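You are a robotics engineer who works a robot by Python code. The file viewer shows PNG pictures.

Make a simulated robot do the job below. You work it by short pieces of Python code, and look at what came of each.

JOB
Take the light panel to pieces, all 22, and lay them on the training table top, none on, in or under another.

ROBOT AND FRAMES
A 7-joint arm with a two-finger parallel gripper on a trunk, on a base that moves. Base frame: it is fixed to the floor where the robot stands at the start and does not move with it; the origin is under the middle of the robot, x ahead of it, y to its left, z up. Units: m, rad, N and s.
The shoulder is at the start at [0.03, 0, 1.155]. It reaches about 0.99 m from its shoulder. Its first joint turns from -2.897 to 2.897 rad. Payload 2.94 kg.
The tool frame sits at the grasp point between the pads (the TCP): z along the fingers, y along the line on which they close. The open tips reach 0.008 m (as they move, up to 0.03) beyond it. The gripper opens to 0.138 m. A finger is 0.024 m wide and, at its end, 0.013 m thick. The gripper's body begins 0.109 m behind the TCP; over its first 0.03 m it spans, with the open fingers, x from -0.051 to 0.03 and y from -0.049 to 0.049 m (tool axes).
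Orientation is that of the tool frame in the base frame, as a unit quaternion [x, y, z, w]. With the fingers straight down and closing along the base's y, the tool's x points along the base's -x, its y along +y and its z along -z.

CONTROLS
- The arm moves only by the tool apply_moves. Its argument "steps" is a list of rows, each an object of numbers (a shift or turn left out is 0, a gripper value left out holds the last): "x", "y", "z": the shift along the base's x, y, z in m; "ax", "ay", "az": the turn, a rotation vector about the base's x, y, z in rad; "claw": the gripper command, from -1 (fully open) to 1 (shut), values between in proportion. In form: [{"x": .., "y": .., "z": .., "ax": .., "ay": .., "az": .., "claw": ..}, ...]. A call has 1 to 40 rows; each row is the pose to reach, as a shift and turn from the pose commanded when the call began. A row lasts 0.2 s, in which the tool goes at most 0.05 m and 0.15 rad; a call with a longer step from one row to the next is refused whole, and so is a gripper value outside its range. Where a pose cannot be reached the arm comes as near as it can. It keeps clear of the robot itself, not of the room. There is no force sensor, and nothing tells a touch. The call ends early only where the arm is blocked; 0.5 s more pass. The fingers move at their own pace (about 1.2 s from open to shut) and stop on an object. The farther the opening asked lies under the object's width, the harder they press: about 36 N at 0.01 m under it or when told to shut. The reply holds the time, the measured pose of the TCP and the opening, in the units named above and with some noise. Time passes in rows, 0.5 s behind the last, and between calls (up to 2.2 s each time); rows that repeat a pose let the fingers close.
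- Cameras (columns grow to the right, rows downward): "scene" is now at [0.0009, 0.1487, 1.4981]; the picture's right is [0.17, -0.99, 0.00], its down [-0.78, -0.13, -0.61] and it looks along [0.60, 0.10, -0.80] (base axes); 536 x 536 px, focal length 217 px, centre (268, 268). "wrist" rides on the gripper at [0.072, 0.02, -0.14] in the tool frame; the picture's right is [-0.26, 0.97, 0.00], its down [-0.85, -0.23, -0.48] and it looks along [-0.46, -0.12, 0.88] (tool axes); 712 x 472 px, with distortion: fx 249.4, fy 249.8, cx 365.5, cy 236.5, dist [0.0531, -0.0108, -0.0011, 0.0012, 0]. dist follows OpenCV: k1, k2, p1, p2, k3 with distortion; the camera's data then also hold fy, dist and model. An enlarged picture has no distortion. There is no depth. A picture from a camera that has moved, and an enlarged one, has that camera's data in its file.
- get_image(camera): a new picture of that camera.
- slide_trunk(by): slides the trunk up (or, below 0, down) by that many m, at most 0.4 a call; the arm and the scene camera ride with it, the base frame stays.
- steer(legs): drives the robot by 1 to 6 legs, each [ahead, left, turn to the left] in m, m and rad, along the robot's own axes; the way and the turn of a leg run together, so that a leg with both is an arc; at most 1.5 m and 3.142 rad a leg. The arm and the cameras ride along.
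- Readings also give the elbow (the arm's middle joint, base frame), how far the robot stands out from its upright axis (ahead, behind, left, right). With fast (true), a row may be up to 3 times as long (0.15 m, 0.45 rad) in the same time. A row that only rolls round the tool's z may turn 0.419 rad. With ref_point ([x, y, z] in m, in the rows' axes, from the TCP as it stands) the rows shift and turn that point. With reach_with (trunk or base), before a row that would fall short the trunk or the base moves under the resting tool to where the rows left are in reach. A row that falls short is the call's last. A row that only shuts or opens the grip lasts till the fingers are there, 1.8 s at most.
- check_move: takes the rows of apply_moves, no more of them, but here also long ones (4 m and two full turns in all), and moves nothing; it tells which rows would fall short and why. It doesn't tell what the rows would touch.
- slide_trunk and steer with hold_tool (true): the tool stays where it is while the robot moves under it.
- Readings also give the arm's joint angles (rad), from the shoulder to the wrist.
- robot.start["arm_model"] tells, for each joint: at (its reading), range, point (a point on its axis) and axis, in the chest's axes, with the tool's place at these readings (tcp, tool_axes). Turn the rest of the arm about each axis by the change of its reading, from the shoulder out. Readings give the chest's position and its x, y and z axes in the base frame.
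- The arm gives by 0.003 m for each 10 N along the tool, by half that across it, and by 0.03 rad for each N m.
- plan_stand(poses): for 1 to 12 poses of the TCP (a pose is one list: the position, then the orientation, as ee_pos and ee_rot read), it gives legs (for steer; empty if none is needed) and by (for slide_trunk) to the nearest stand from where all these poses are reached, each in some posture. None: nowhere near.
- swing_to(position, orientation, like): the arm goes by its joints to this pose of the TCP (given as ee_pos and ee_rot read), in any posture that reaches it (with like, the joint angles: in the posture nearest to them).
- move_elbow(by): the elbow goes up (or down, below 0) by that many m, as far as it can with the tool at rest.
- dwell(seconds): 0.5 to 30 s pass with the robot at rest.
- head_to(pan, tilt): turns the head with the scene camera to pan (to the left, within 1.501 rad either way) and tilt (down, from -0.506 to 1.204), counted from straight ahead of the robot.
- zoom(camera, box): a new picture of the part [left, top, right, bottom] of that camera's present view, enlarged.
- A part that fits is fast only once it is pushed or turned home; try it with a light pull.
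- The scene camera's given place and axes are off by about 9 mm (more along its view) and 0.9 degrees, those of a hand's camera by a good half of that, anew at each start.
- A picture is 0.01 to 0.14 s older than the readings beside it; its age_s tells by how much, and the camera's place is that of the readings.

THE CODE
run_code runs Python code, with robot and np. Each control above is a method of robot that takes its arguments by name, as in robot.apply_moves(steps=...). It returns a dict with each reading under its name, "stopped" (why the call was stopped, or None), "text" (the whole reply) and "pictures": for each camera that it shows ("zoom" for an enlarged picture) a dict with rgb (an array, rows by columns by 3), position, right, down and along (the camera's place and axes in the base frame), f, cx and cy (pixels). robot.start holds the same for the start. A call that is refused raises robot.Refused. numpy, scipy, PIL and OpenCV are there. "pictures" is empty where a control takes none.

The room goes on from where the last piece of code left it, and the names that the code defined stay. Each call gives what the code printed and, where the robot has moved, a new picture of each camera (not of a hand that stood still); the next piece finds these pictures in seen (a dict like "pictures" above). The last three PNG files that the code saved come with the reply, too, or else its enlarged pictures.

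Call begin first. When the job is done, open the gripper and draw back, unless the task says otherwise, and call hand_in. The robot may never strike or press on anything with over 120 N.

Request:
begin()

```text
The code runs in /workdir/runs/start0.
time_s: 0.0
ee_pos: [0.4712, -0.1874, 1.1742]
ee_rot: [0.0, 1.0, 0.0, 0.0]
gripper_width: 0.1378
joint angles: [0.145, 0.288, -0.323, 1.522, 0.093, 1.346, -0.476]
elbow: [0.1605, -0.0268, 1.4911]
trunk travel left (down, up): [-0.375, 0.079]
robot x, y, heading: [-0.0014, -0.001, -0.002]
stands out: [0.523, 0.283, 0.283, 0.283]
chest position: [0.0001, -0.0005, 1.1547]
chest axes: [[1.0, 0.0, 0.0], [0.0, 1.0, 0.0], [0.0, 0.0, 1.0]]
head pan, tilt: [0.168, 0.922]
at 0 s; pictures: scene, wrist
```

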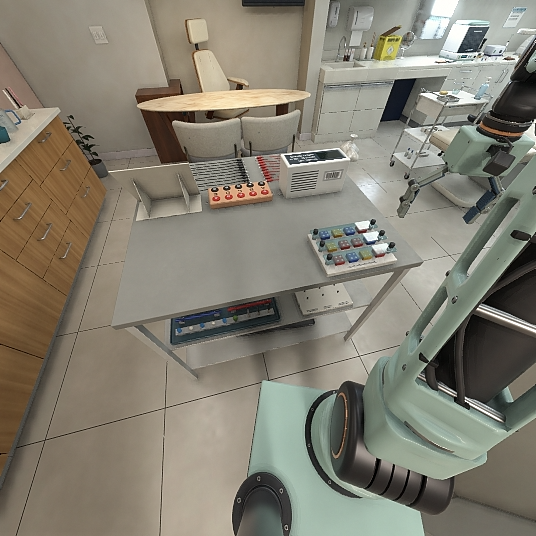

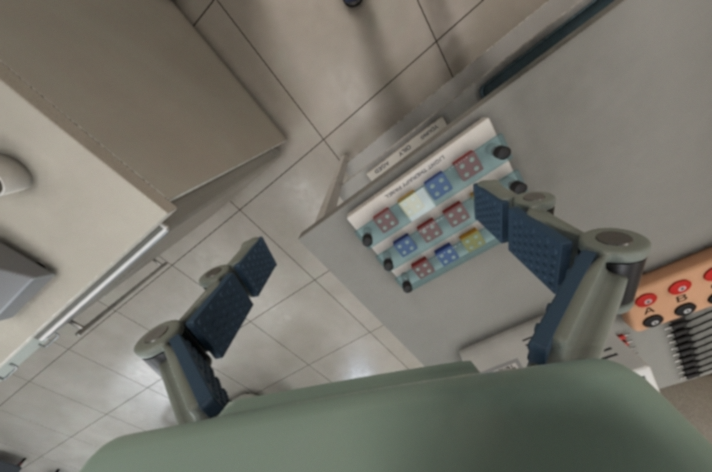

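```python
print(robot.start.keys())
print(robot.start['arm_model'])
for k,v in robot.start['pictures'].items():
    print(k,{a:b for a,b in v.items() if a!='rgb'})
r=robot.zoom(camera='scene',box=[295,200,415,300])
print(r['text'])
r=robot.zoom(camera='scene',box=[100,130,430,380])
r=robot.zoom(camera='wrist',box=[330,100,550,310])
```

```text
dict_keys(['stopped', 'text', 'time_s', 'ee_pos', 'ee_rot', 'gripper_width', 'joint angles', 'elbow', 'trunk travel left (down, up)', 'robot x, y, heading', 'stands out', 'chest position', 'chest axes', 'head pan, tilt', 'pictures', 'arm_model'])
{'at': [0.14451, 0.28868, -0.32323, 1.5214, 0.09268, 1.34635, -0.47665], 'range': [[-2.86234, 2.86234], [-1.46608, 2.05949], [-2.56563, 2.56563], [0.03491, 2.56563], [-2.86234, 2.86234], [-2.00713, 2.00713], [-3.00197, 3.00197]], 'point': [[0.03, 0.0, -0.14], [0.03, 0.0, 0.0], [0.0604, -0.0044, 0.1035], [0.1607, -0.03, 0.3359], [0.2659, -0.0807, 0.3442], [0.4721, -0.187, 0.2913], [0.4722, -0.187, 0.2213]], 'axis': [[0.0, 0.0, -1.0], [0.1441, 0.9896, 0.0], [0.2818, -0.041, 0.9586], [0.4379, 0.8945, -0.0904], [0.8666, -0.4468, -0.2223], [0.4582, 0.8889, -0.0002], [0.0002, -0.0003, -1.0]], 'slides': [False, False, False, False, False, False, False], 'tcp': [0.4722, -0.1871, 0.0193], 'tool_axes': [[-1.0, -0.0007, -0.0002], [-0.0007, 1.0, -0.0003], [0.0002, -0.0003, -1.0]]}
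scene {'position': array([9.0000e-04, 1.4870e-01, 1.4981e+00]), 'right': array([ 0.1674, -0.9859,  0.    ]), 'down': array([-0.7848, -0.1333, -0.6052]), 'along': array([ 0.5967,  0.1013, -0.7961]), 'f': 216.6, 'cx': 268.0, 'cy': 268.0, 'age_s': 0.033}
wrist {'position': array([ 0.3997, -0.1681,  1.3142]), 'right': array([ 0.2604,  0.9655, -0.0014]), 'down': array([ 0.8496, -0.2284,  0.4755]), 'along': array([ 0.4588, -0.1249, -0.8797]), 'f': 249.4, 'cx': 365.5, 'cy': 236.5, 'fy': 249.8, 'dist': array([ 0.0531, -0.0108, -0.0011,  0.0012,  0.    ]), 'model': 'radial', 'age_s': 0.041}
4.47 times; it has an f, cx and cy of its own
at 0 s; pictures: 002_zoom.png, 003_zoom.png, 004_zoom.png
```

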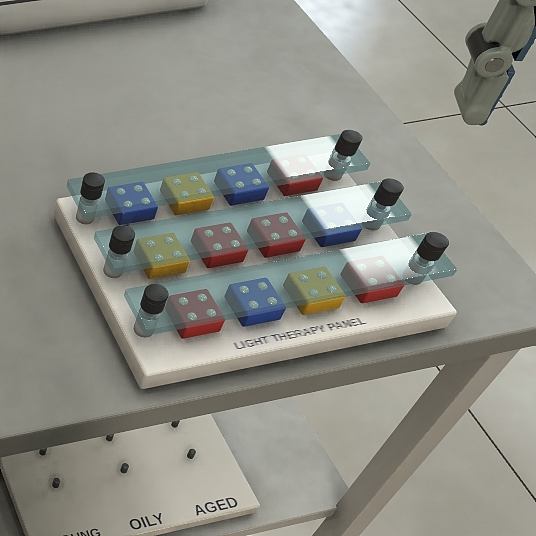

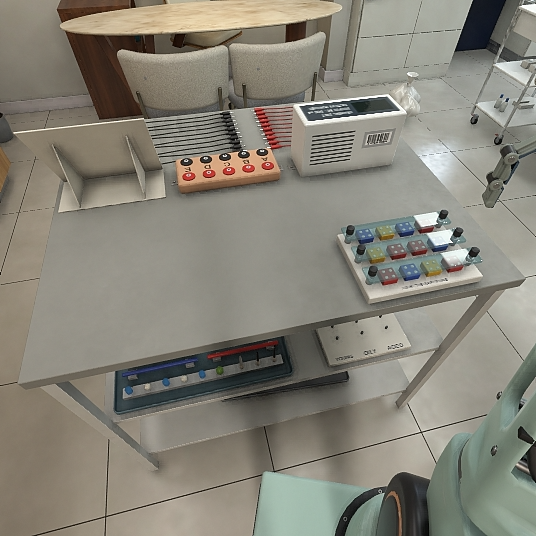

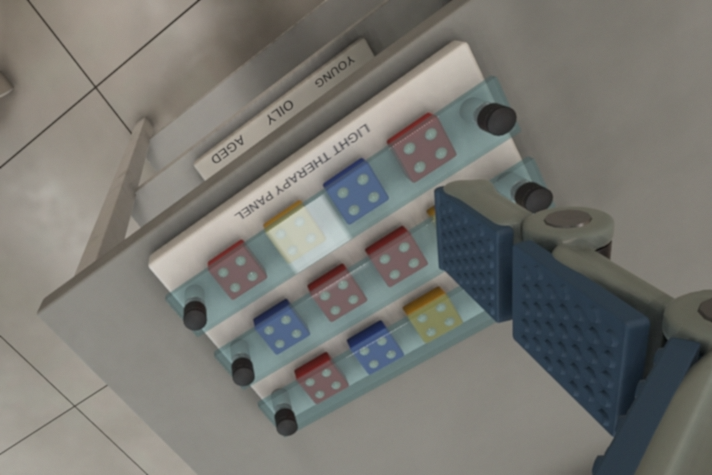

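```python
import cv2
from PIL import Image, ImageDraw
from scipy.spatial.transform import Rotation as Rot
np.set_printoptions(precision=4,suppress=True,linewidth=150)
def ray(p,u,v):
    if 'dist' in p and p.get('dist') is not None:
        K=np.array([[p['f'],0,p['cx']],[0,p.get('fy',p['f']),p['cy']],[0,0,1]])
        x,y=cv2.undistortPoints(np.array([[[u,v]]],float),K,np.array(p['dist'],float))[0,0]
    else:
        x=(u-p['cx'])/p['f'];y=(v-p['cy'])/p.get('fy',p['f'])
    d=np.array(p['along'])+x*np.array(p['right'])+y*np.array(p['down'])
    return np.array(p['position']),d/np.linalg.norm(d)
def onz(p,u,v,z):
    o,d=ray(p,u,v);return o+d*(z-o[2])/d[2]
def tri(obs):
    A=np.zeros((3,3));b=np.zeros(3);rs=[]
    for p,u,v in obs:
        o,d=ray(p,u,v);M=np.eye(3)-np.outer(d,d);A+=M;b+=M@o;rs.append((o,M))
    X=np.linalg.solve(A,b)
    return X,[round(float(np.linalg.norm(M@(X-o))),4) for o,M in rs]
def proj(p,X):
    X=np.atleast_2d(X)-np.array(p['position'])
    c=np.stack([X@np.array(p['right']),X@np.array(p['down']),X@np.array(p['along'])],1)
    K=np.array([[p['f'],0,p['cx']],[0,p.get('fy',p['f']),p['cy']],[0,0,1]])
    d=np.array(p['dist'],float) if p.get('dist') is not None else np.zeros(5)
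    return cv2.projectPoints(c,np.zeros(3),np.zeros(3),K,d)[0][:,0]
def zoom(cam,box):
    return robot.zoom(camera=cam,box=[int(b) for b in box])['pictures']['zoom']
zs=zoom('scene',[295,200,415,300]); zs2=zoom('scene',[100,130,430,380]); zw=zoom('wrist',[330,100,550,310])
print({a:b for a,b in zw.items() if a!='rgb'})
for n,a,b in [('1L',(154,291),(497,119)),('2L',(122,233),(534,198)),('1R',(436,240),(194,318)),('2R',(391,186),(242,375)),('3R',(351,136),(286,425)),('baseFL',(141,375),(464,42)),('baseFR',(456,311),(150,263))]:
    print(n,tri([(zs,*a),(zw,*b)]))
print('corner',tri([(zs2,525,280),(zw,40,311)]))
```

```text
{'position': array([ 0.3997, -0.1681,  1.3142]), 'right': array([ 0.2604,  0.9655, -0.0014]), 'down': array([ 0.8496, -0.2284,  0.4755]), 'along': array([ 0.4588, -0.1249, -0.8797]), 'f': 571.4, 'cx': 190.9, 'cy': 307.1, 'age_s': 0.041}
1L (array([0.5261, 0.0156, 0.9148]), [0.0045, 0.0045])
2L (array([0.591 , 0.0418, 0.9106]), [0.0034, 0.0034])
1R (array([ 0.6281, -0.2213,  0.907 ]), [0.0071, 0.0071])
2R (array([ 0.7009, -0.1978,  0.8971]), [0.0061, 0.0061])
3R (array([ 0.77  , -0.1717,  0.8932]), [0.0049, 0.0049])
baseFL (array([0.4795, 0.0151, 0.8662]), [0.0039, 0.0039])
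baseFR (array([ 0.5865, -0.248 ,  0.8696]), [0.0076, 0.0076])
corner (array([ 0.6187, -0.3671,  0.8395]), [0.0089, 0.0089])
at 0 s; pictures: 005_zoom.png, 006_zoom.png, 007_zoom.png
```

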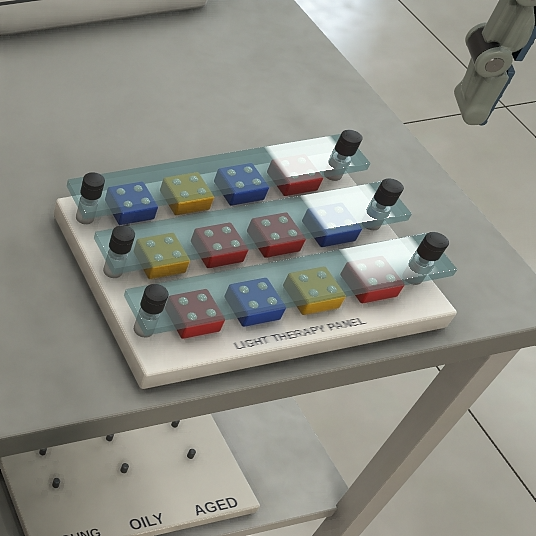

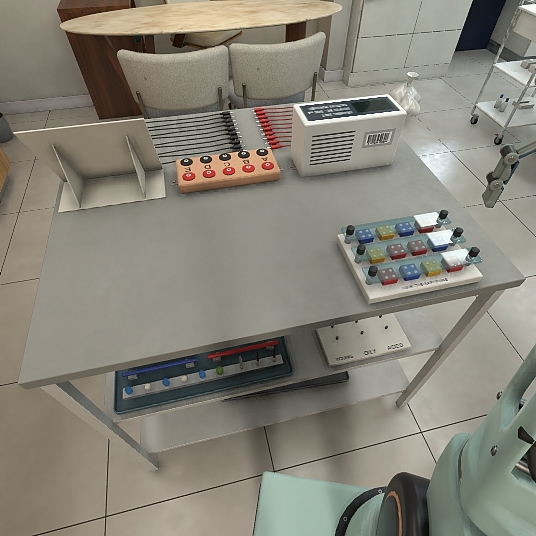

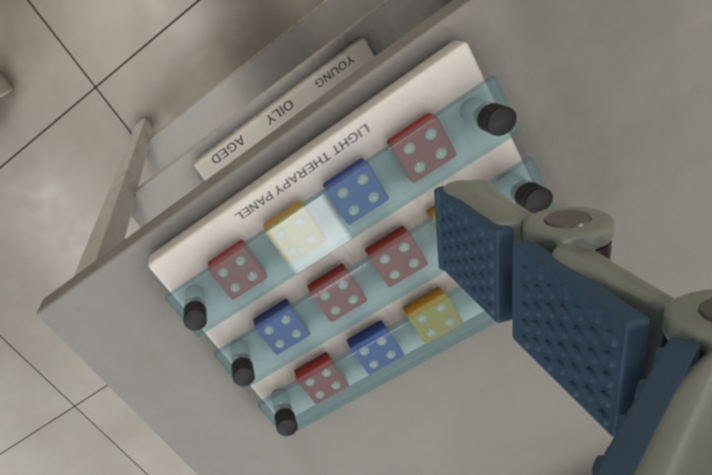

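```python
for n,uv in [('FL',(18,383)),('FR',(525,280)),('BL',(68,160)),('BR',(395,130)),('standFL',(58,212)),('standFR',(166,197)),('orFL',(180,193)),('orFR',(281,180)),('boxFL',(301,177)),('boxFR',(393,166))]:
    print(n,onz(zs2,*uv,0.85))
R0=Rot.from_quat([0,1,0,0])
S={'last':robot.start,'claw':-1.0,'pos':np.array(robot.start['ee_pos']),'rot':R0}
def Rdown(yaw,tilt=0.0):
    # yaw deg about z; tilt deg about tool y
    return Rot.from_euler('z',yaw,degrees=True)*R0*Rot.from_euler('y',tilt,degrees=True)
def w2c(w): return float(np.clip(1-2*w/0.138,-1,1))
def show(r):
    print('t',r['time_s'],'pos',r['ee_pos'],'rot',np.round((Rot.from_quat(r['ee_rot'])*R0.inv()).as_euler('xyz',degrees=True),1),'w',r['gripper_width'],'stop',r['stopped'],'q',r['joint angles'])
def path(wps,v=0.04,w=0.13,hold=0,quiet=False,**kw):
    # wps: list of (pos,rot or None,claw or None[,v]) absolute, relative to commanded pose
    p0=S['pos'].copy();r0=S['rot'];rows=[];p=p0.copy();r=r0;c=S['claw'];poses=[]
    for wp in wps:
        P=p if wp[0] is None else np.array(wp[0],float);Rr=r if wp[1] is None else wp[1]
        cn=c if wp[2] is None else wp[2]; vv=wp[3] if len(wp)>3 else v
        rv=(Rr*r.inv()).as_rotvec()
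        n=max(1,int(np.ceil(np.linalg.norm(P-p)/vv-1e-6)),int(np.ceil(np.linalg.norm(rv)/w-1e-6)))
        for i in range(1,n+1):
            poses.append((p+(P-p)*i/n,Rot.from_rotvec(rv*i/n)*r,cn))
        p=P;r=Rr;c=cn
    poses+= [poses[-1]]*hold
    res=None
    while poses:
        ch=poses[:40];poses=poses[40:]
        rows=[]
        for pp,rr,cc in ch:
            d=pp-S['pos'];a=(rr*S['rot'].inv()).as_rotvec()
            rows.append(dict(x=float(d[0]),y=float(d[1]),z=float(d[2]),ax=float(a[0]),ay=float(a[1]),az=float(a[2]),claw=float(cc)))
        res=robot.apply_moves(steps=rows,**kw)
        S['last']=res;S['claw']=ch[-1][2]
        if res['stopped']:
            print('STOPPED',res['text']);S['pos']=np.array(res['ee_pos']);S['rot']=Rot.from_quat(res['ee_rot']);break
        S['pos']=ch[-1][0];S['rot']=ch[-1][1]
    if not quiet: show(res)
    return res
r=path([([0.56,-0.07,1.06],Rdown(22),None)])
print(r['text']);print(r['pictures'].keys())
```

```text
FL [0.1809 0.6766 0.85  ]
FR [ 0.6129 -0.351   0.85  ]
BL [0.8897 0.9666 0.85  ]
BR [ 1.2536 -0.0753  0.85  ]
standFL [0.6519 0.8645 0.85  ]
standFR [0.7645 0.5916 0.85  ]
orFL [0.7888 0.5577 0.85  ]
orFR [0.8999 0.2765 0.85  ]
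boxFL [0.925  0.2186 0.85  ]
boxFR [ 1.0307 -0.0605  0.85  ]
t 1.5 pos [0.5621, -0.0698, 1.0569] rot [-0.   0.4 22. ] w 0.1378 stop None q [0.007, 0.524, -0.168, 1.501, 0.087, 1.129, -0.574]
time_s: 1.5
ee_pos: [0.5621, -0.0698, 1.0569]
ee_rot: [-0.191, 0.982, -0.001, -0.003]
gripper_width: 0.1378
joint angles: [0.007, 0.524, -0.168, 1.501, 0.087, 1.129, -0.574]
elbow: [0.2387, -0.0047, 1.4472]
joints allow a turn about the tool's z of: [4.189, -3.142]
trunk travel left (down, up): [-0.375, 0.079]
robot x, y, heading: [-0.0014, -0.001, -0.002]
stands out: [0.616, 0.283, 0.283, 0.283]
chest position: [-0.0, -0.0006, 1.1547]
chest axes: [[1.0, 0.0, 0.0002], [0.0, 1.0, 0.0002], [-0.0002, -0.0002, 1.0]]
head pan, tilt: [0.168, 0.922]
dict_keys([])
at 2 s; pictures: scene, wrist
```

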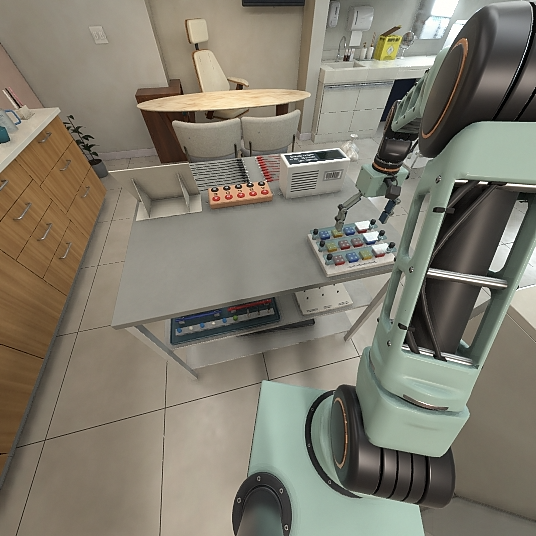

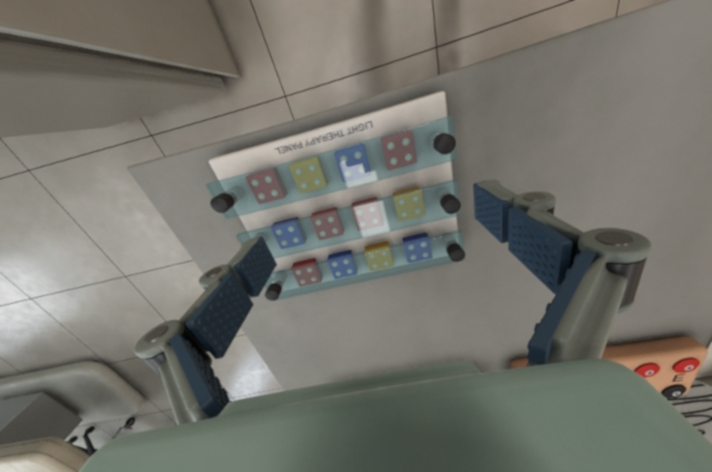

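```python
V=[]
def snap(cam='wrist'):
    r=robot.get_image(camera=cam);p=r['pictures'][cam]
    p['ee']=(r.get('ee_pos'),r.get('ee_rot'))
    return p
r=robot.get_image(camera='wrist');print(r.keys(),r['text'])
V.append(r['pictures']['wrist'])
z1=zoom('wrist',[190,80,490,310])
z2=zoom('scene',[300,215,360,275])
z3=zoom('scene',[345,210,405,270])
```

```text
dict_keys(['stopped', 'text', 'taken', 'pictures']) taken
at 2 s; pictures: 011_zoom.png, 012_zoom.png, 013_zoom.png
```

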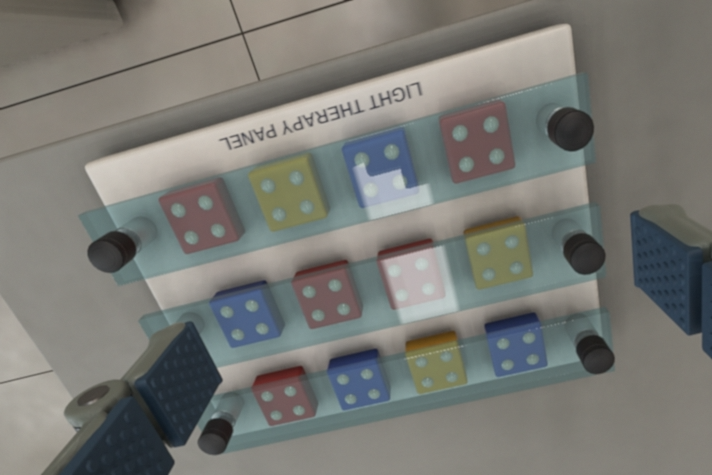

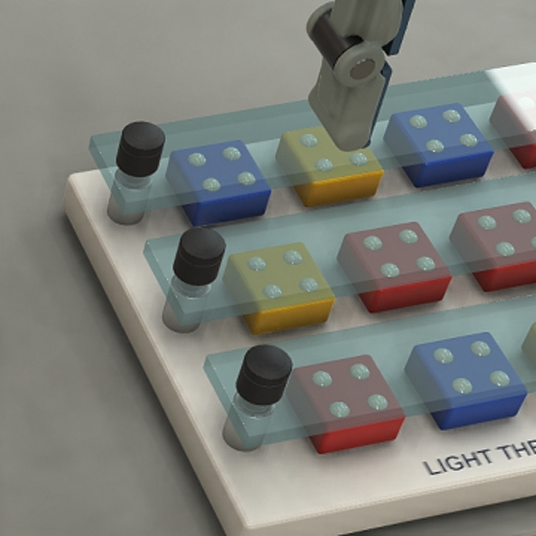

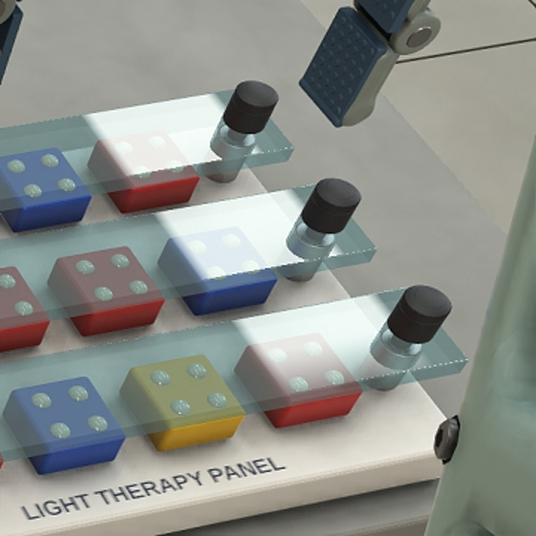

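```python
def snap(cam='wrist'):
    p=robot.get_image(camera=cam)['pictures'][cam]
    p['ee_pos']=np.array(S['last']['ee_pos']);p['ee_rot']=Rot.from_quat(S['last']['ee_rot'])
    return p
V=[snap()]
for yaw,tilt in [(22,0),(22,20)]:
    print(Rdown(yaw,tilt).as_matrix())
r=path([([0.50,0.03,0.98],Rdown(0,25),None)],hold=2)
V.append(snap())
z1=zoom('wrist',[260,120,480,280])
```

```text
[[-0.9272 -0.3746  0.    ]
 [-0.3746  0.9272  0.    ]
 [-0.      0.     -1.    ]]
[[-0.8713 -0.3746 -0.3171]
 [-0.352   0.9272 -0.1281]
 [ 0.342  -0.     -0.9397]]
t 3.0 pos [0.5008, 0.0297, 0.9781] rot [-0.3 25.1  0. ] w 0.1378 stop None q [-0.178, 0.784, -0.195, 1.375, 0.136, 1.435, -0.044]
at 3 s; pictures: scene, wrist, 017_zoom.png
```

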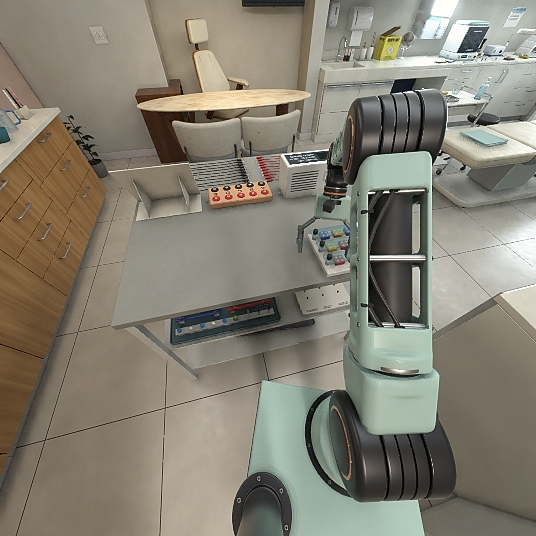

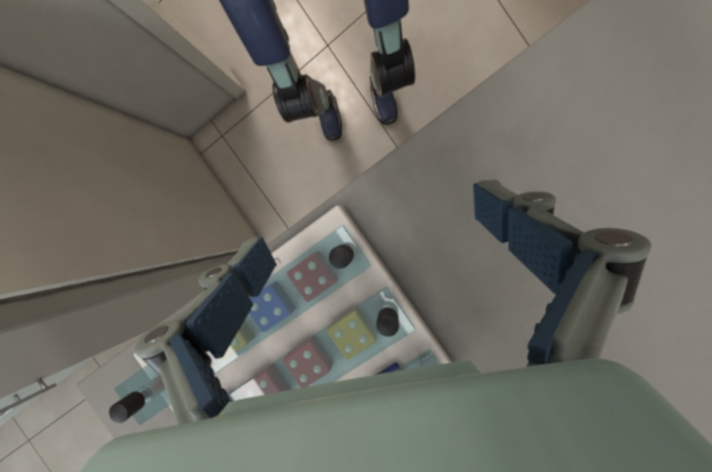

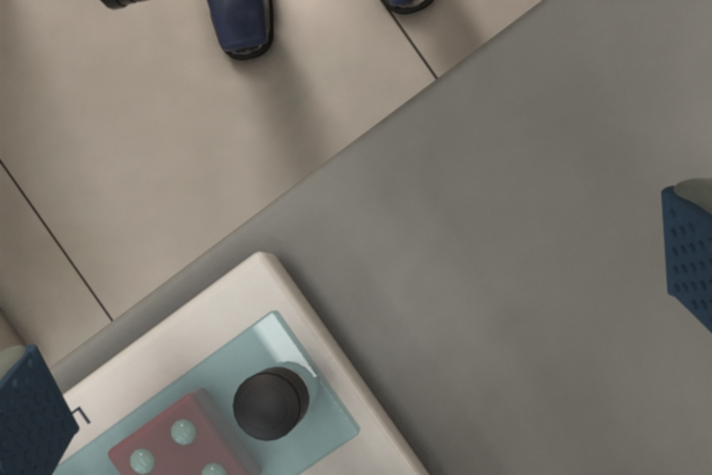

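```python
r=path([([0.49,0.04,0.97],Rdown(-20,-30),None)],hold=2)
V.append(snap())
z1=zoom('wrist',[260,120,480,280])
```

```text
t 5.3 pos [0.4901, 0.04, 0.9702] rot [  0.1 -30.1 -20. ] w 0.1378 stop None q [-0.951, 0.393, -0.778, 2.316, -0.222, 0.099, 0.836]
at 5 s; pictures: scene, wrist, 021_zoom.png
```

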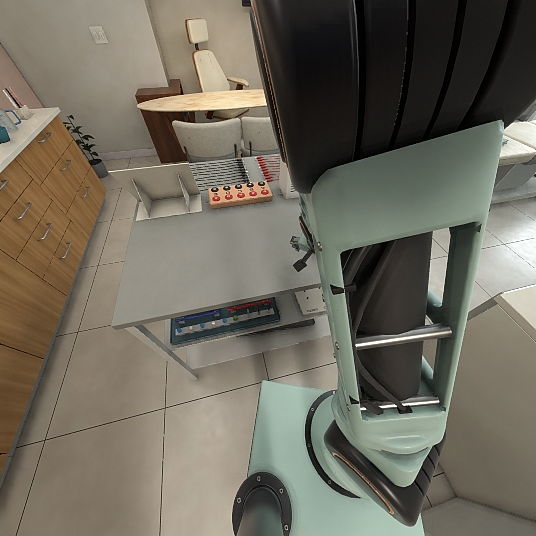

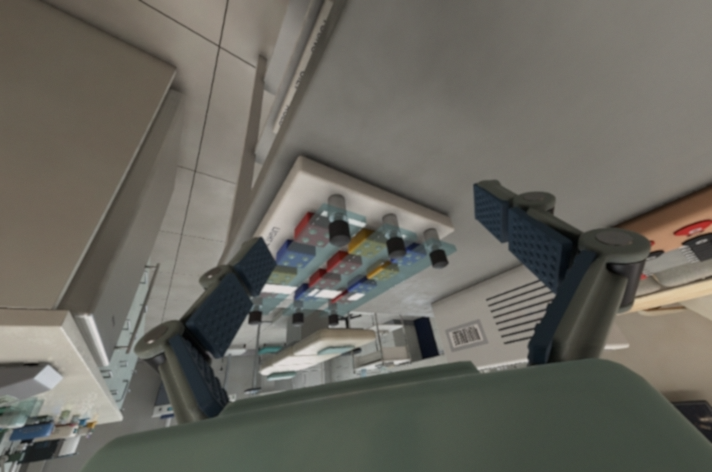

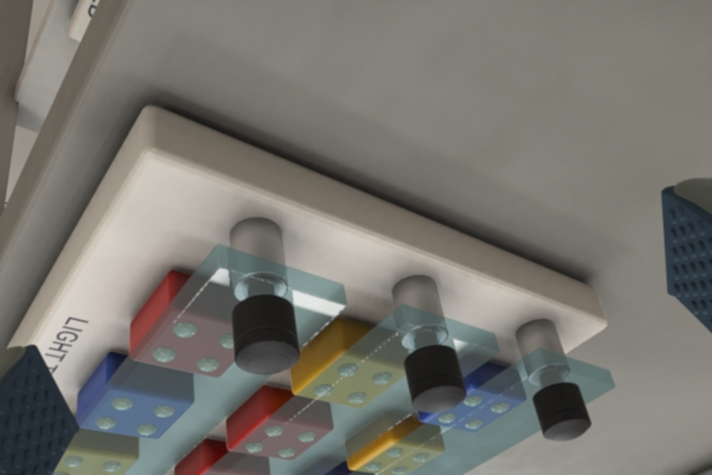

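```python
zz=zoom('wrist',[315,175,425,265])
Image.fromarray(zz['rgb'][::-1,::-1]).resize((zz['rgb'].shape[1]*3//2,zz['rgb'].shape[0]*3//2),Image.LANCZOS).save('a.png')
ZS=[zz,z1]
r=path([([0.56,-0.03,1.02],Rdown(0,0),None),([0.63,-0.08,1.0],Rdown(22,0),None)],hold=2)
V.append(snap())
```

```text
t 7.7 pos [0.6301, -0.0795, 0.9991] rot [ 0.1 -0.2 22.3] w 0.1378 stop None q [0.079, 0.77, -0.093, 1.25, 0.075, 1.124, -0.564]
at 8 s; pictures: scene, wrist, a.png
```

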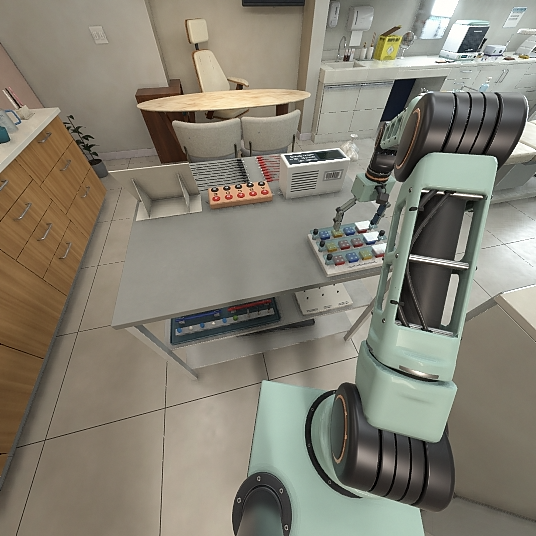

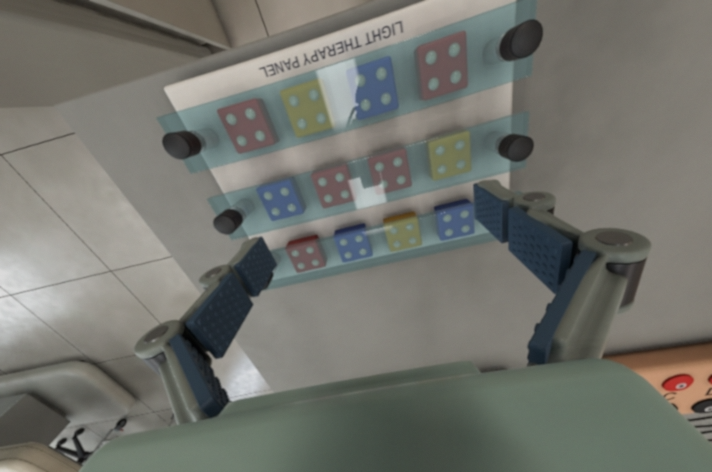

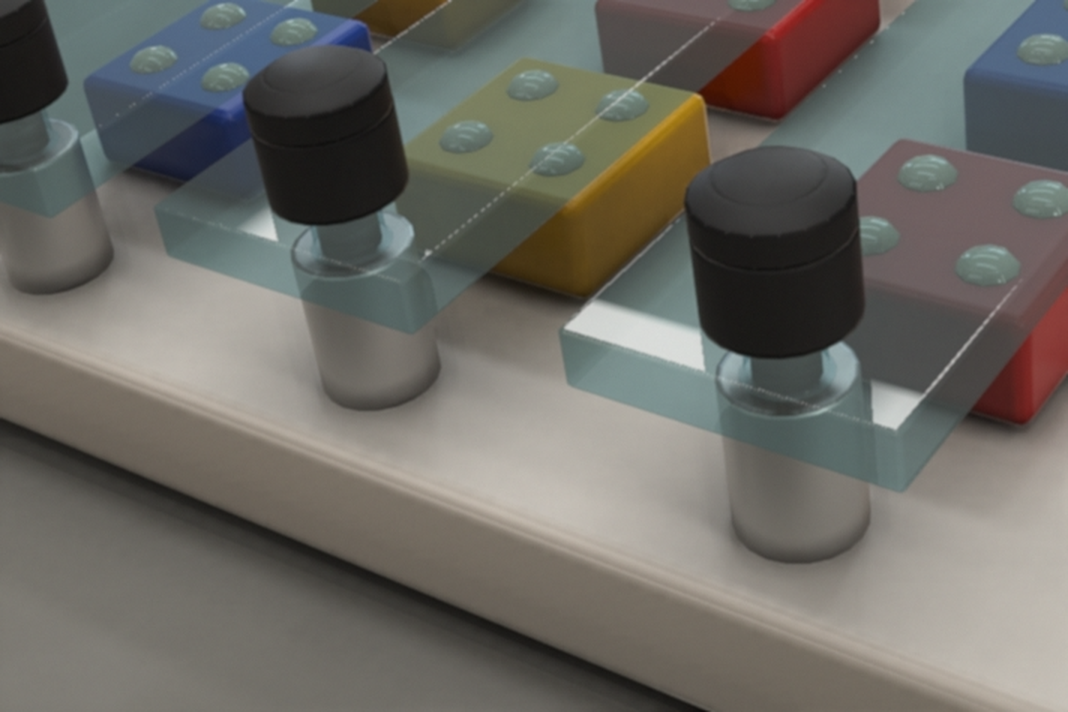

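```python
for pos,yaw in [([0.64,-0.06,1.02],110),([0.66,-0.10,1.02],60),([0.64,-0.11,1.02],-65),([0.68,-0.07,1.03],-20)]:
    r=path([(pos,Rdown(yaw,0),None)],hold=3)
    V.append(snap())
im=np.vstack([np.hstack([V[4]['rgb'],V[5]['rgb']]),np.hstack([V[6]['rgb'],V[7]['rgb']])])
Image.fromarray(im).save('a.png')
```

```text
t 10.7 pos [0.6411, -0.06, 1.0196] rot [  0.1  -0.1 110.2] w 0.1378 stop None q [0.234, 0.787, 0.244, 1.169, -0.185, 1.208, -1.916]
t 12.8 pos [0.6606, -0.0993, 1.02] rot [ 0.1 -0.1 59.9] w 0.1378 stop None q [0.187, 0.859, 0.065, 1.016, -0.052, 1.269, -1.175]
t 16.9 pos [0.6412, -0.111, 1.021] rot [ -0.3  -0.  -65.1] w 0.1378 stop None q [-0.016, 0.826, -0.363, 1.124, 0.276, 1.241, 0.806]
t 19.0 pos [0.6811, -0.0696, 1.0308] rot [  0.1   0.1 -20. ] w 0.1378 stop None q [0.026, 0.927, -0.192, 0.874, 0.159, 1.356, 0.169]
at 19 s; pictures: scene, wrist, a.png
```

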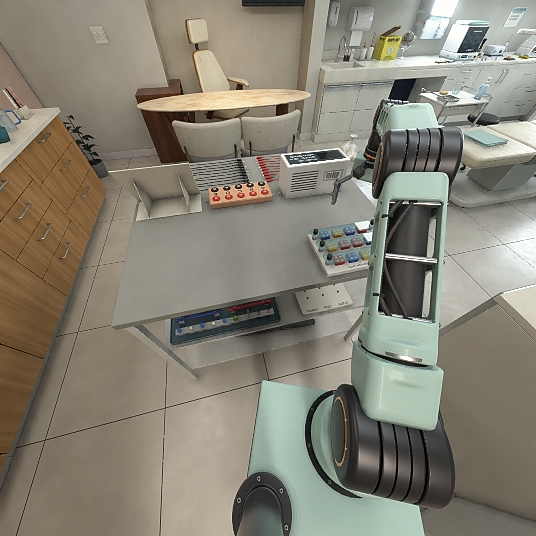

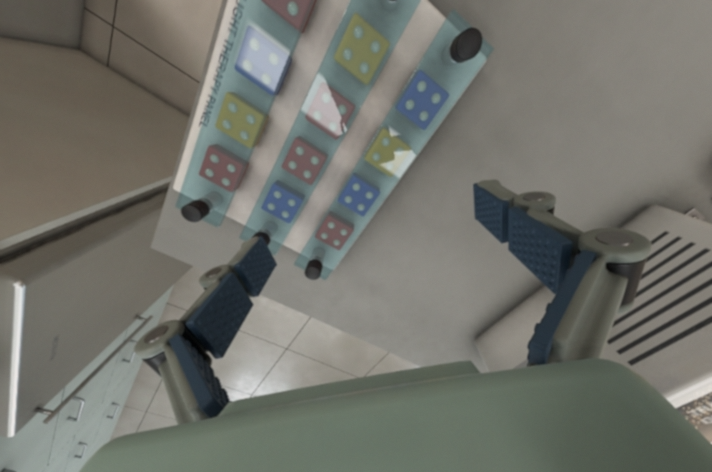

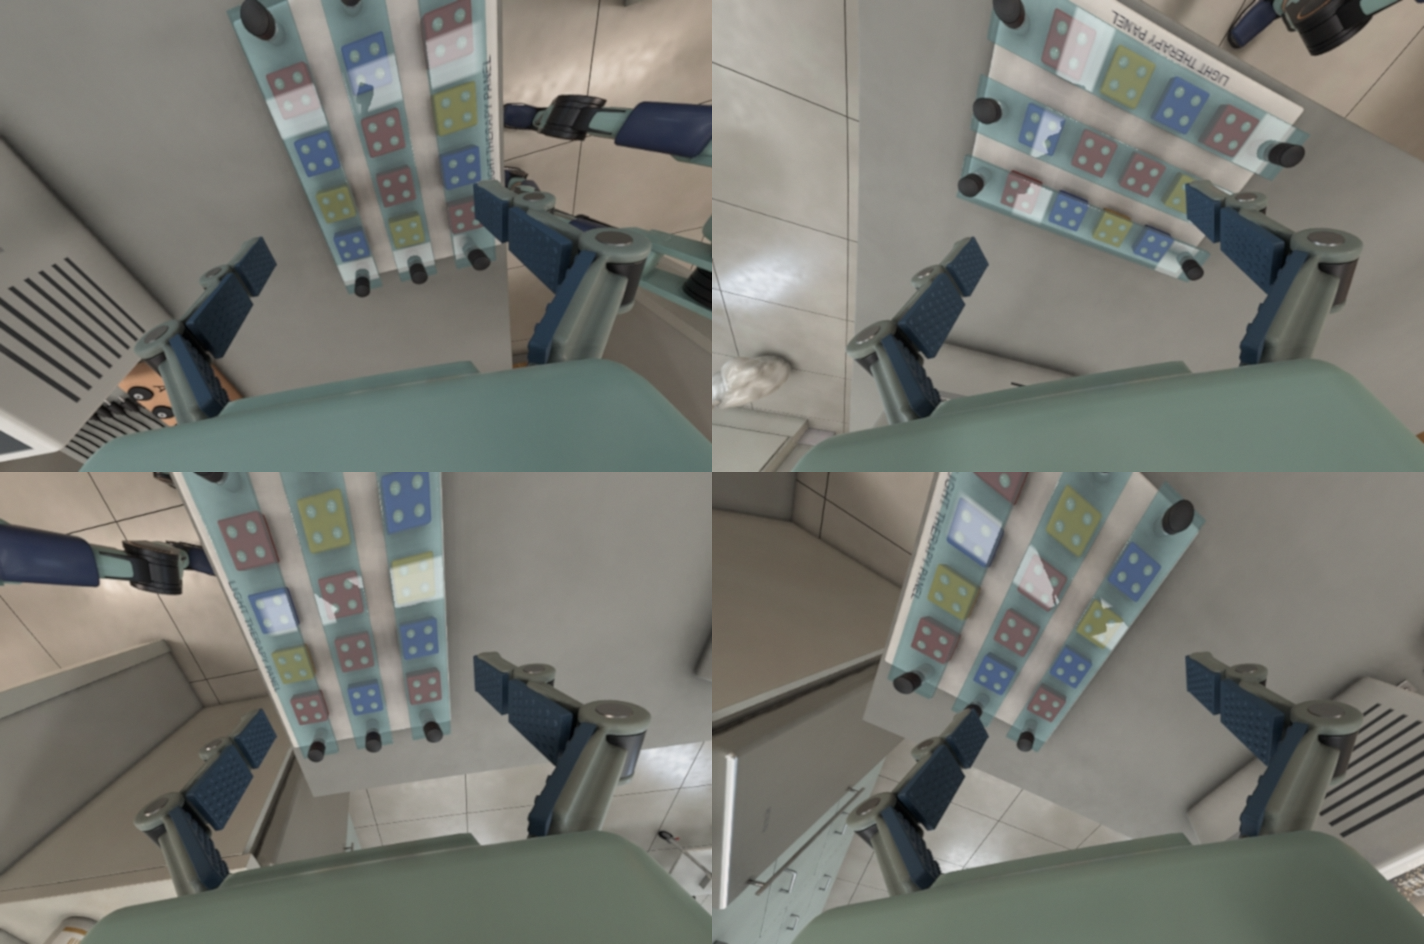

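```python
a=[(400,149),(353,162),(309,174),(265,186),(409,203),(369,214),(327,223),(288,233),(417,247),(379,256),(343,264),(307,272)]
b=[(442,64),(375,87),(308,108),(247,125),(449,155),(391,169),(334,184),(281,198),(456,219),(402,231),(353,243),(306,253)]
M0=np.array([tri([(V[0],*p),(V[3],*q)])[0] for p,q in zip(a,b)]);print(M0)
c0=M0.mean(0);d=(M0[0::4]-M0[3::4]).mean(0);yaw0=np.degrees(np.arctan2(-d[0],d[1]));print(c0,yaw0,np.linalg.norm(d)/3,np.linalg.norm((M0[8:]-M0[:4]).mean(0))/2)
def axes(yaw):
    t=np.radians(yaw);return np.array([np.cos(t),np.sin(t),0]),np.array([-np.sin(t),np.cos(t),0])
def ortho(p,c,yaw,z,hw,hh,res=0.0005):
    # picture: up = +u (ahead), left = +v
    U,W=axes(yaw);nx=int(round(2*hw/res));ny=int(round(2*hh/res))
    jj,ii=np.meshgrid(np.arange(nx),np.arange(ny))
    X=np.array([c[0],c[1],z])+(hh-ii[...,None]*res)*U+(hw-jj[...,None]*res)*W
    Xf=X.reshape(-1,3)-np.array(p['position'])
    zc=Xf@np.array(p['along']);x=Xf@np.array(p['right'])/zc;y=Xf@np.array(p['down'])/zc
    r2=x*x+y*y
    if p.get('dist') is not None:
        k1,k2,p1,p2,k3=p['dist'];f=1+k1*r2+k2*r2**2+k3*r2**3
        x,y=x*f+2*p1*x*y+p2*(r2+2*x*x),y*f+p1*(r2+2*y*y)+2*p2*x*y
    u=x*p['f']+p['cx'];v=y*p.get('fy',p['f'])+p['cy'];bad=(zc<=0)|(r2>4);u[bad]=-10
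    return cv2.remap(p['rgb'],u.reshape(ny,nx).astype('f'),v.reshape(ny,nx).astype('f'),cv2.INTER_CUBIC)
ims=[ortho(V[i],c0,yaw0,c0[2],0.17,0.12) for i in [0,3,4,5,6,7]]
Image.fromarray(np.vstack([np.hstack(ims[0:2]),np.hstack(ims[2:4]),np.hstack(ims[4:6])])).save('a.png')
```

```text
[[ 0.5273 -0.0353  0.9146]
 [ 0.5464 -0.0829  0.9174]
 [ 0.5671 -0.1329  0.9101]
 [ 0.5856 -0.181   0.9149]
 [ 0.5875 -0.0119  0.9124]
 [ 0.6042 -0.0592  0.9185]
 [ 0.6247 -0.1088  0.9139]
 [ 0.6449 -0.1575  0.9129]
 [ 0.6409  0.0076  0.923 ]
 [ 0.6621 -0.0384  0.9186]
 [ 0.6871 -0.0848  0.909 ]
 [ 0.7003 -0.1324  0.9174]]
[ 0.6148 -0.0848  0.9152] 22.100284930568762 0.05171783192194221 0.062423501234214494
at 19 s; pictures: a.png
```

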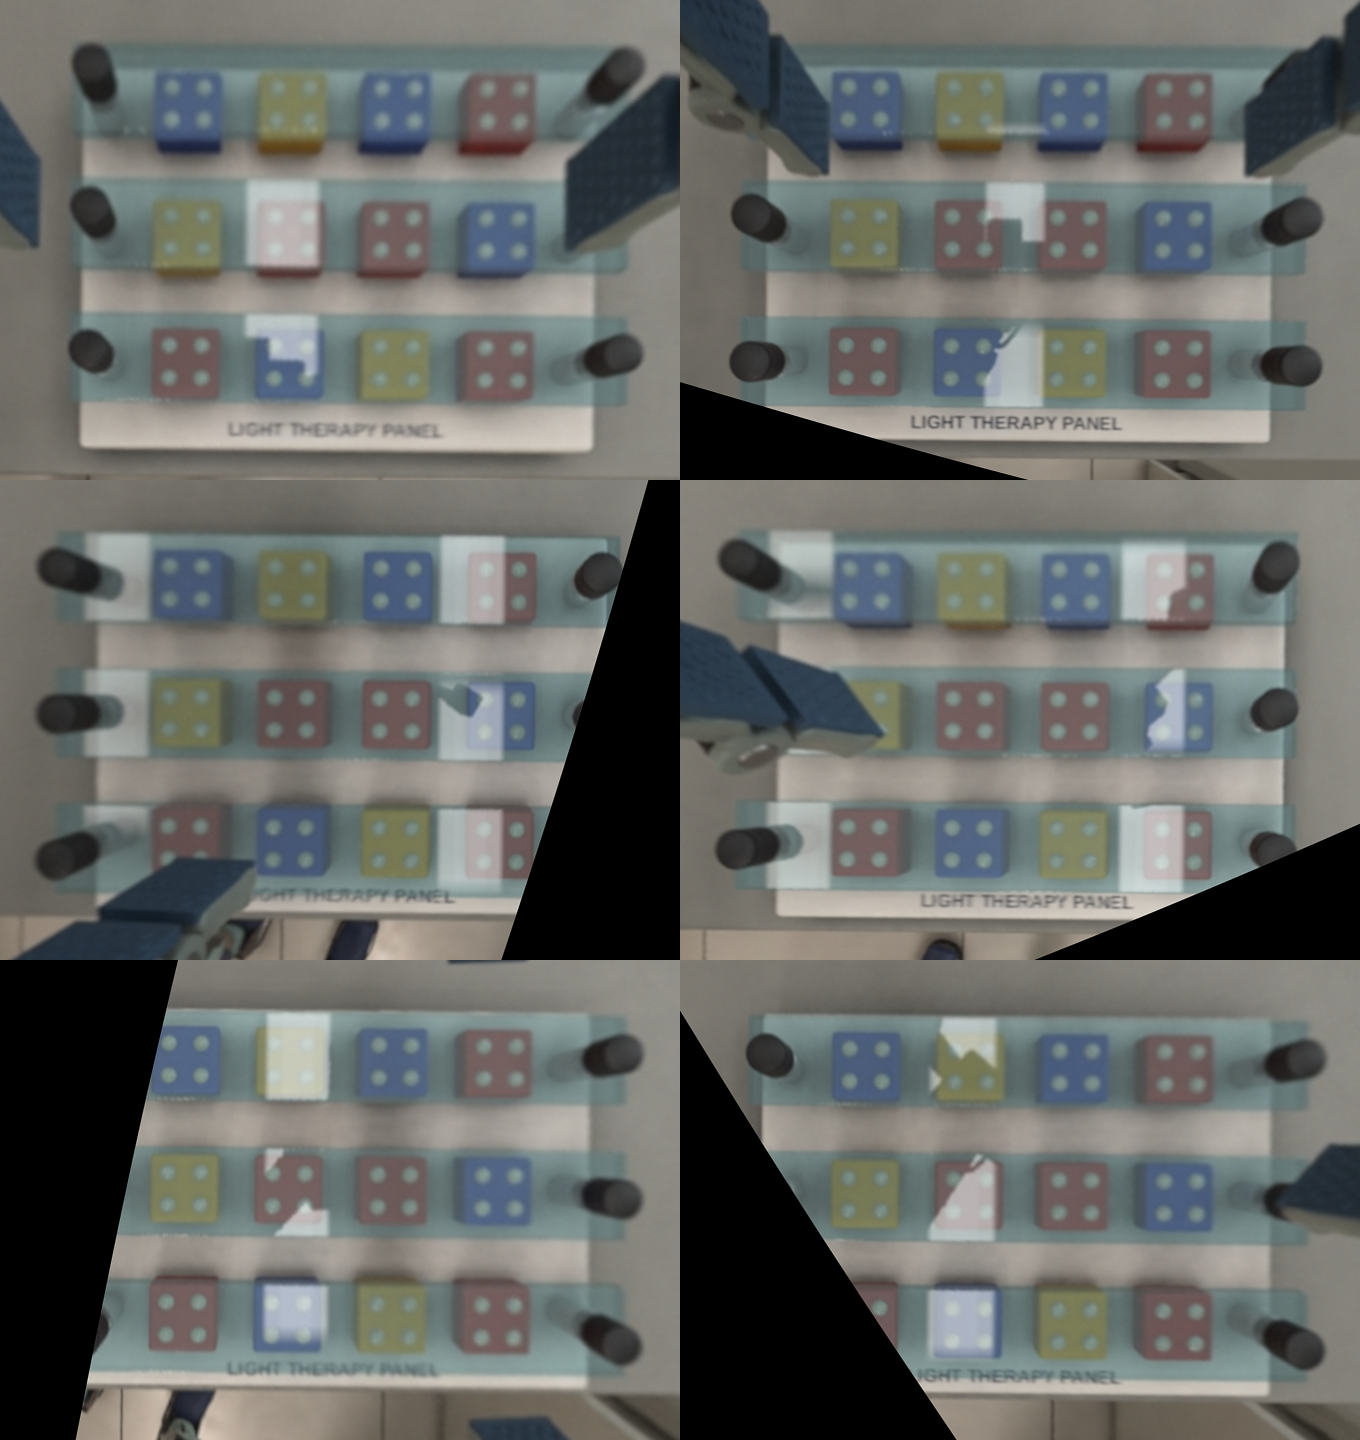

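```python
from scipy import ndimage as ndi
from scipy.optimize import least_squares
def ledgrid(px=0.0517,py=0.064,d=0.008):
    L=[]
    for i in range(3):
        for j in range(4):
            for a in(-1,1):
                for b in(-1,1):
                    L.append([(i-1)*py+a*d,(1.5-j)*px+b*d])
    return np.array(L)
G=ledgrid();U,W=axes(yaw0);OBS=[];vis=[]
for vi in [0,3,4,5,6,7,1]:
    o=ortho(V[vi],c0,yaw0,c0[2],0.17,0.12);g=o[...,1].astype('f')
    dg=ndi.gaussian_filter(g,3)-ndi.gaussian_filter(g,6)
    rr=(0.12-G[:,0])/0.0005;cc=(0.17-G[:,1])/0.0005
    best=max(((np.clip(dg[(rr+a).astype(int),(cc+b).astype(int)],-3,6).sum(),a,b) for a in range(-14,15) for b in range(-14,15)))
    n=0;o=o.copy()
    for k in range(48):
        r_,c_=int(rr[k]+best[1]),int(cc[k]+best[2]);w=dg[r_-6:r_+7,c_-6:c_+7]
        a,b=np.unravel_index(w.argmax(),w.shape)
        if a in(0,12) or b in(0,12) or w.max()<3: continue
        r_+=a-6;c_+=b-6
        ring=np.array([dg[int(round(r_+9*np.sin(t))),int(round(c_+9*np.cos(t)))] for t in np.arange(0,6.28,0.5)])
        if ring.max()>0.25*w.max():continue
        ww=np.clip(dg[r_-5:r_+6,c_-5:c_+6]-0.4*w.max(),0,None);cy,cx=ndi.center_of_mass(ww)
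        y=r_-5+cy;x=c_-5+cx
        X=c0+(0.12-y*0.0005)*U+(0.17-x*0.0005)*W
        OBS.append((vi,k,*proj(V[vi],X)[0]));n+=1
    print(vi,best,n)
OBS=np.array(OBS)
def corr(p,x,dv=None):
    q=dict(p);Rc=np.array([p['right'],p['down'],p['along']]).T
    u,_,vt=np.linalg.svd(Rc);Rc=u@vt
    pos=np.array(p['position'])+Rc@x[:3];Rc=Rc@Rot.from_rotvec(x[3:6]).as_matrix()
    if dv is not None:
        pos=pos+dv[:3];Rc=Rot.from_rotvec(dv[3:]).as_matrix()@Rc
    q['position']=pos;q['right'],q['down'],q['along']=Rc.T
    return q
vs=[0,3,4,5,6,7,1]
def model(x):
    g=ledgrid(*x[10:13]);U,W=axes(x[9]);return x[6:9]+g[:,:1]*U+g[:,1:]*W
def res(x):
    X=model(x);out=[]
    for n,vi in enumerate(vs):
        dv=x[13+6*n:19+6*n];o=OBS[OBS[:,0]==vi]
        if len(o): out.append(((proj(corr(V[vi],x[:6],dv),X[o[:,1].astype(int)])-o[:,2:])/0.4).ravel())
        out.append(dv[:3]/0.0005);out.append(dv[3:]/0.002)
    out.append(x[:3]/0.004);out.append(x[3:6]/0.008)
    return np.concatenate(out)
x0=np.r_[np.zeros(6),c0,yaw0,0.0517,0.064,0.008,np.zeros(6*len(vs))]
sol=least_squares(res,x0,loss='soft_l1',x_scale='jac')
x=sol.x;print(x[:13]);print(x[13:].reshape(-1,6));print(np.sqrt(np.mean(sol.fun**2)))
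print(np.sqrt(np.diag(np.linalg.inv(sol.jac.T@sol.jac)))[:13])
CAL=x[:6].copy()
```

```text
0 (np.float32(286.674), -8, 5) 29
3 (np.float32(284.575), -8, 2) 41
4 (np.float32(285.8821), -6, 3) 37
5 (np.float32(264.94376), -6, 4) 38
6 (np.float32(281.55322), -9, 2) 36
7 (np.float32(265.84027), -4, 3) 33
1 (np.float32(136.83446), -7, 3) 12
[-0.0012  0.0013 -0.0011 -0.0041  0.0023  0.0035  0.6191 -0.0848  0.9209 21.432   0.0518  0.0639  0.008 ]
[[ 0.0001  0.0003 -0.0003  0.0015 -0.0002  0.0006]
 [-0.0001 -0.0002  0.0002 -0.0006 -0.0006 -0.0011]
 [-0.     -0.     -0.0007 -0.002  -0.     -0.0004]
 [ 0.0001 -0.0003 -0.      0.0004  0.0005 -0.0016]
 [-0.0005 -0.0002  0.0003 -0.0004  0.001   0.0007]
 [ 0.0003  0.0004  0.0002  0.0011 -0.0013  0.0003]
 [ 0.0001 -0.      0.     -0.0012  0.0002  0.0023]]
0.4735594342156752
[0.0006 0.0013 0.002  0.0017 0.0026 0.0041 0.0004 0.0004 0.0031 0.2615 0.0003 0.0003 0.    ]
at 19 s; pictures: none, as the robot has not moved
```

```python
print(ZS[0]['rgb'].shape)
H,Wd=ZS[0]['rgb'].shape[:2]
def unflip(u,v): return (Wd-1-((u+0.5)/1.5-0.5),H-1-((v+0.5)/1.5-0.5))
pts=[(532,85),(622,104),(465,137),(556,158),(927,172),(1043,198),(872,236),(987,264),(222,16),(294,32),(152,60),(226,76),(1040,48)]
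X=model(x);pp=proj(corr(ZS[0],CAL),X)
add=[]
for p in pts:
    q=np.array(unflip(*p));k=np.linalg.norm(pp-q,axis=1).argmin();print(k,q-pp[k])
    o,d=ray(ZS[0],*q);add.append((2,k,*proj(V[2],o+d*0.2)[0]))
o=ortho(corr(V[1],CAL),x[6:9],x[9],x[8],0.17,0.12);o2=ortho(corr(V[2],CAL),x[6:9],x[9],x[8],0.17,0.12)
ims=[]
for o in(o,o2):
    o=o.copy()
    for g in ledgrid(*x[10:13]): cv2.circle(o,(int((0.17-g[1])/0.0005),int((0.12-g[0])/0.0005)),2,(255,0,0),-1)
    ims.append(o)
Image.fromarray(np.hstack(ims)).save('a.png')
```

```text
(475, 712, 3)
18 [-3.0539  4.8345]
16 [-3.5266  5.3752]
19 [-2.7112  4.6128]
17 [-3.0254  5.4423]
2 [-5.8226  4.6463]
0 [-5.8646  4.4617]
3 [-8.8328  3.7791]
1 [-6.3109  4.5701]
34 [-0.901   5.4588]
32 [-1.6493  5.2759]
35 [-0.3364  5.2574]
33 [-2.152   6.2664]
7 [-3.5346  5.5391]
at 19 s; pictures: a.png
```

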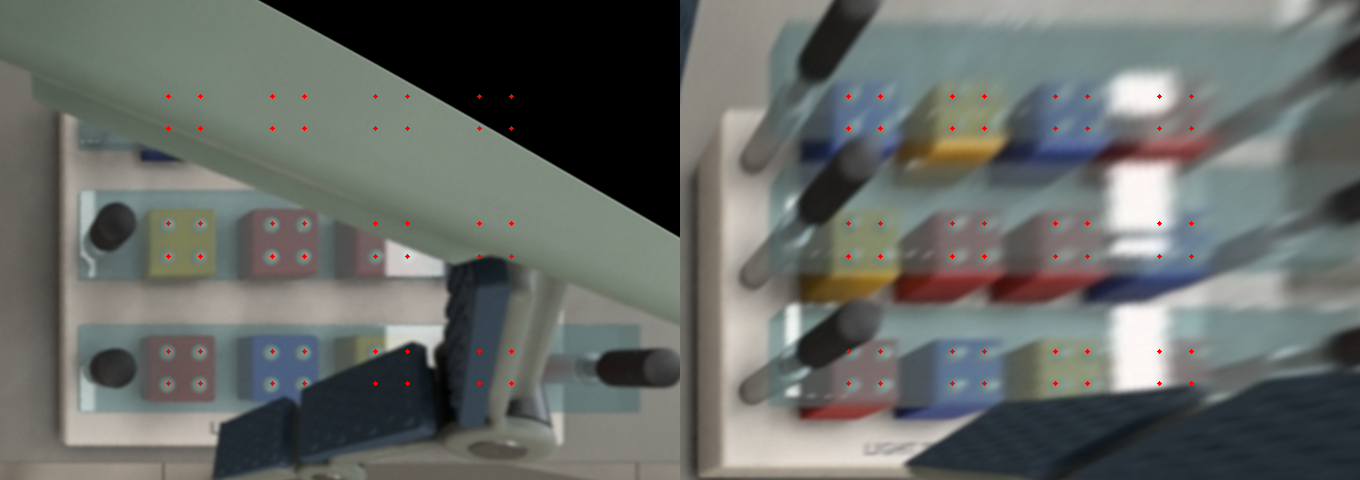

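```python
OBS=np.vstack([OBS,np.array([a for i,a in enumerate(add) if i!=6])]);vs=[0,3,4,5,6,7,1,2]
sol=least_squares(res,np.r_[x,np.zeros(6)],loss='soft_l1',x_scale='jac')
x=sol.x;print(x[:13]);print(x[13:].reshape(-1,6));print(np.sqrt(np.diag(np.linalg.inv(sol.jac.T@sol.jac)))[:13])
CAL=x[:6].copy();PC=x[6:9].copy();PY=x[9]
VC={vi:corr(V[vi],CAL,x[13+6*n:19+6*n]) for n,vi in enumerate(vs)}
ZC=[corr(z,CAL,x[13+6*7:19+6*7]) for z in ZS]
U,W=axes(PY)
def P(u,v,z): return np.array([PC[0],PC[1],0])+u*U+v*W+np.array([0,0,z])
def Pi(X): d=np.array(X)-PC; return np.array([d@U,d@W,X[2]])
ims=[]
for z in (0.95,):
    ims=[ortho(VC[i],PC,PY,z,0.17,0.12) for i in [0,3,4,5,6,1]]
Image.fromarray(np.vstack([np.hstack(ims[0:2]),np.hstack(ims[2:4]),np.hstack(ims[4:6])])).save('a.png')
```

```text
[-0.0013  0.0009 -0.0005 -0.0034  0.0032  0.0009  0.6189 -0.0849  0.9202 21.5997  0.0518  0.0639  0.008 ]
[[ 0.0001  0.0002 -0.0002  0.0013 -0.0004  0.0006]
 [-0.0001 -0.0002  0.0003 -0.0005 -0.0008 -0.001 ]
 [-0.0001  0.     -0.0006 -0.0013  0.0004 -0.0003]
 [ 0.0001 -0.0002  0.0001  0.0009  0.0003 -0.0014]
 [-0.0006 -0.0002  0.0004 -0.0008  0.0009  0.0009]
 [ 0.0003  0.0004  0.0003  0.001  -0.0014  0.0004]
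 [ 0.0001 -0.0002  0.0001 -0.0025  0.0002  0.0021]
 [ 0.0002  0.0002 -0.0006  0.0011  0.0019  0.0001]]
[0.0006 0.0007 0.0012 0.0016 0.0022 0.003  0.0004 0.0004 0.0013 0.1958 0.0002 0.0002 0.    ]
at 19 s; pictures: a.png
```

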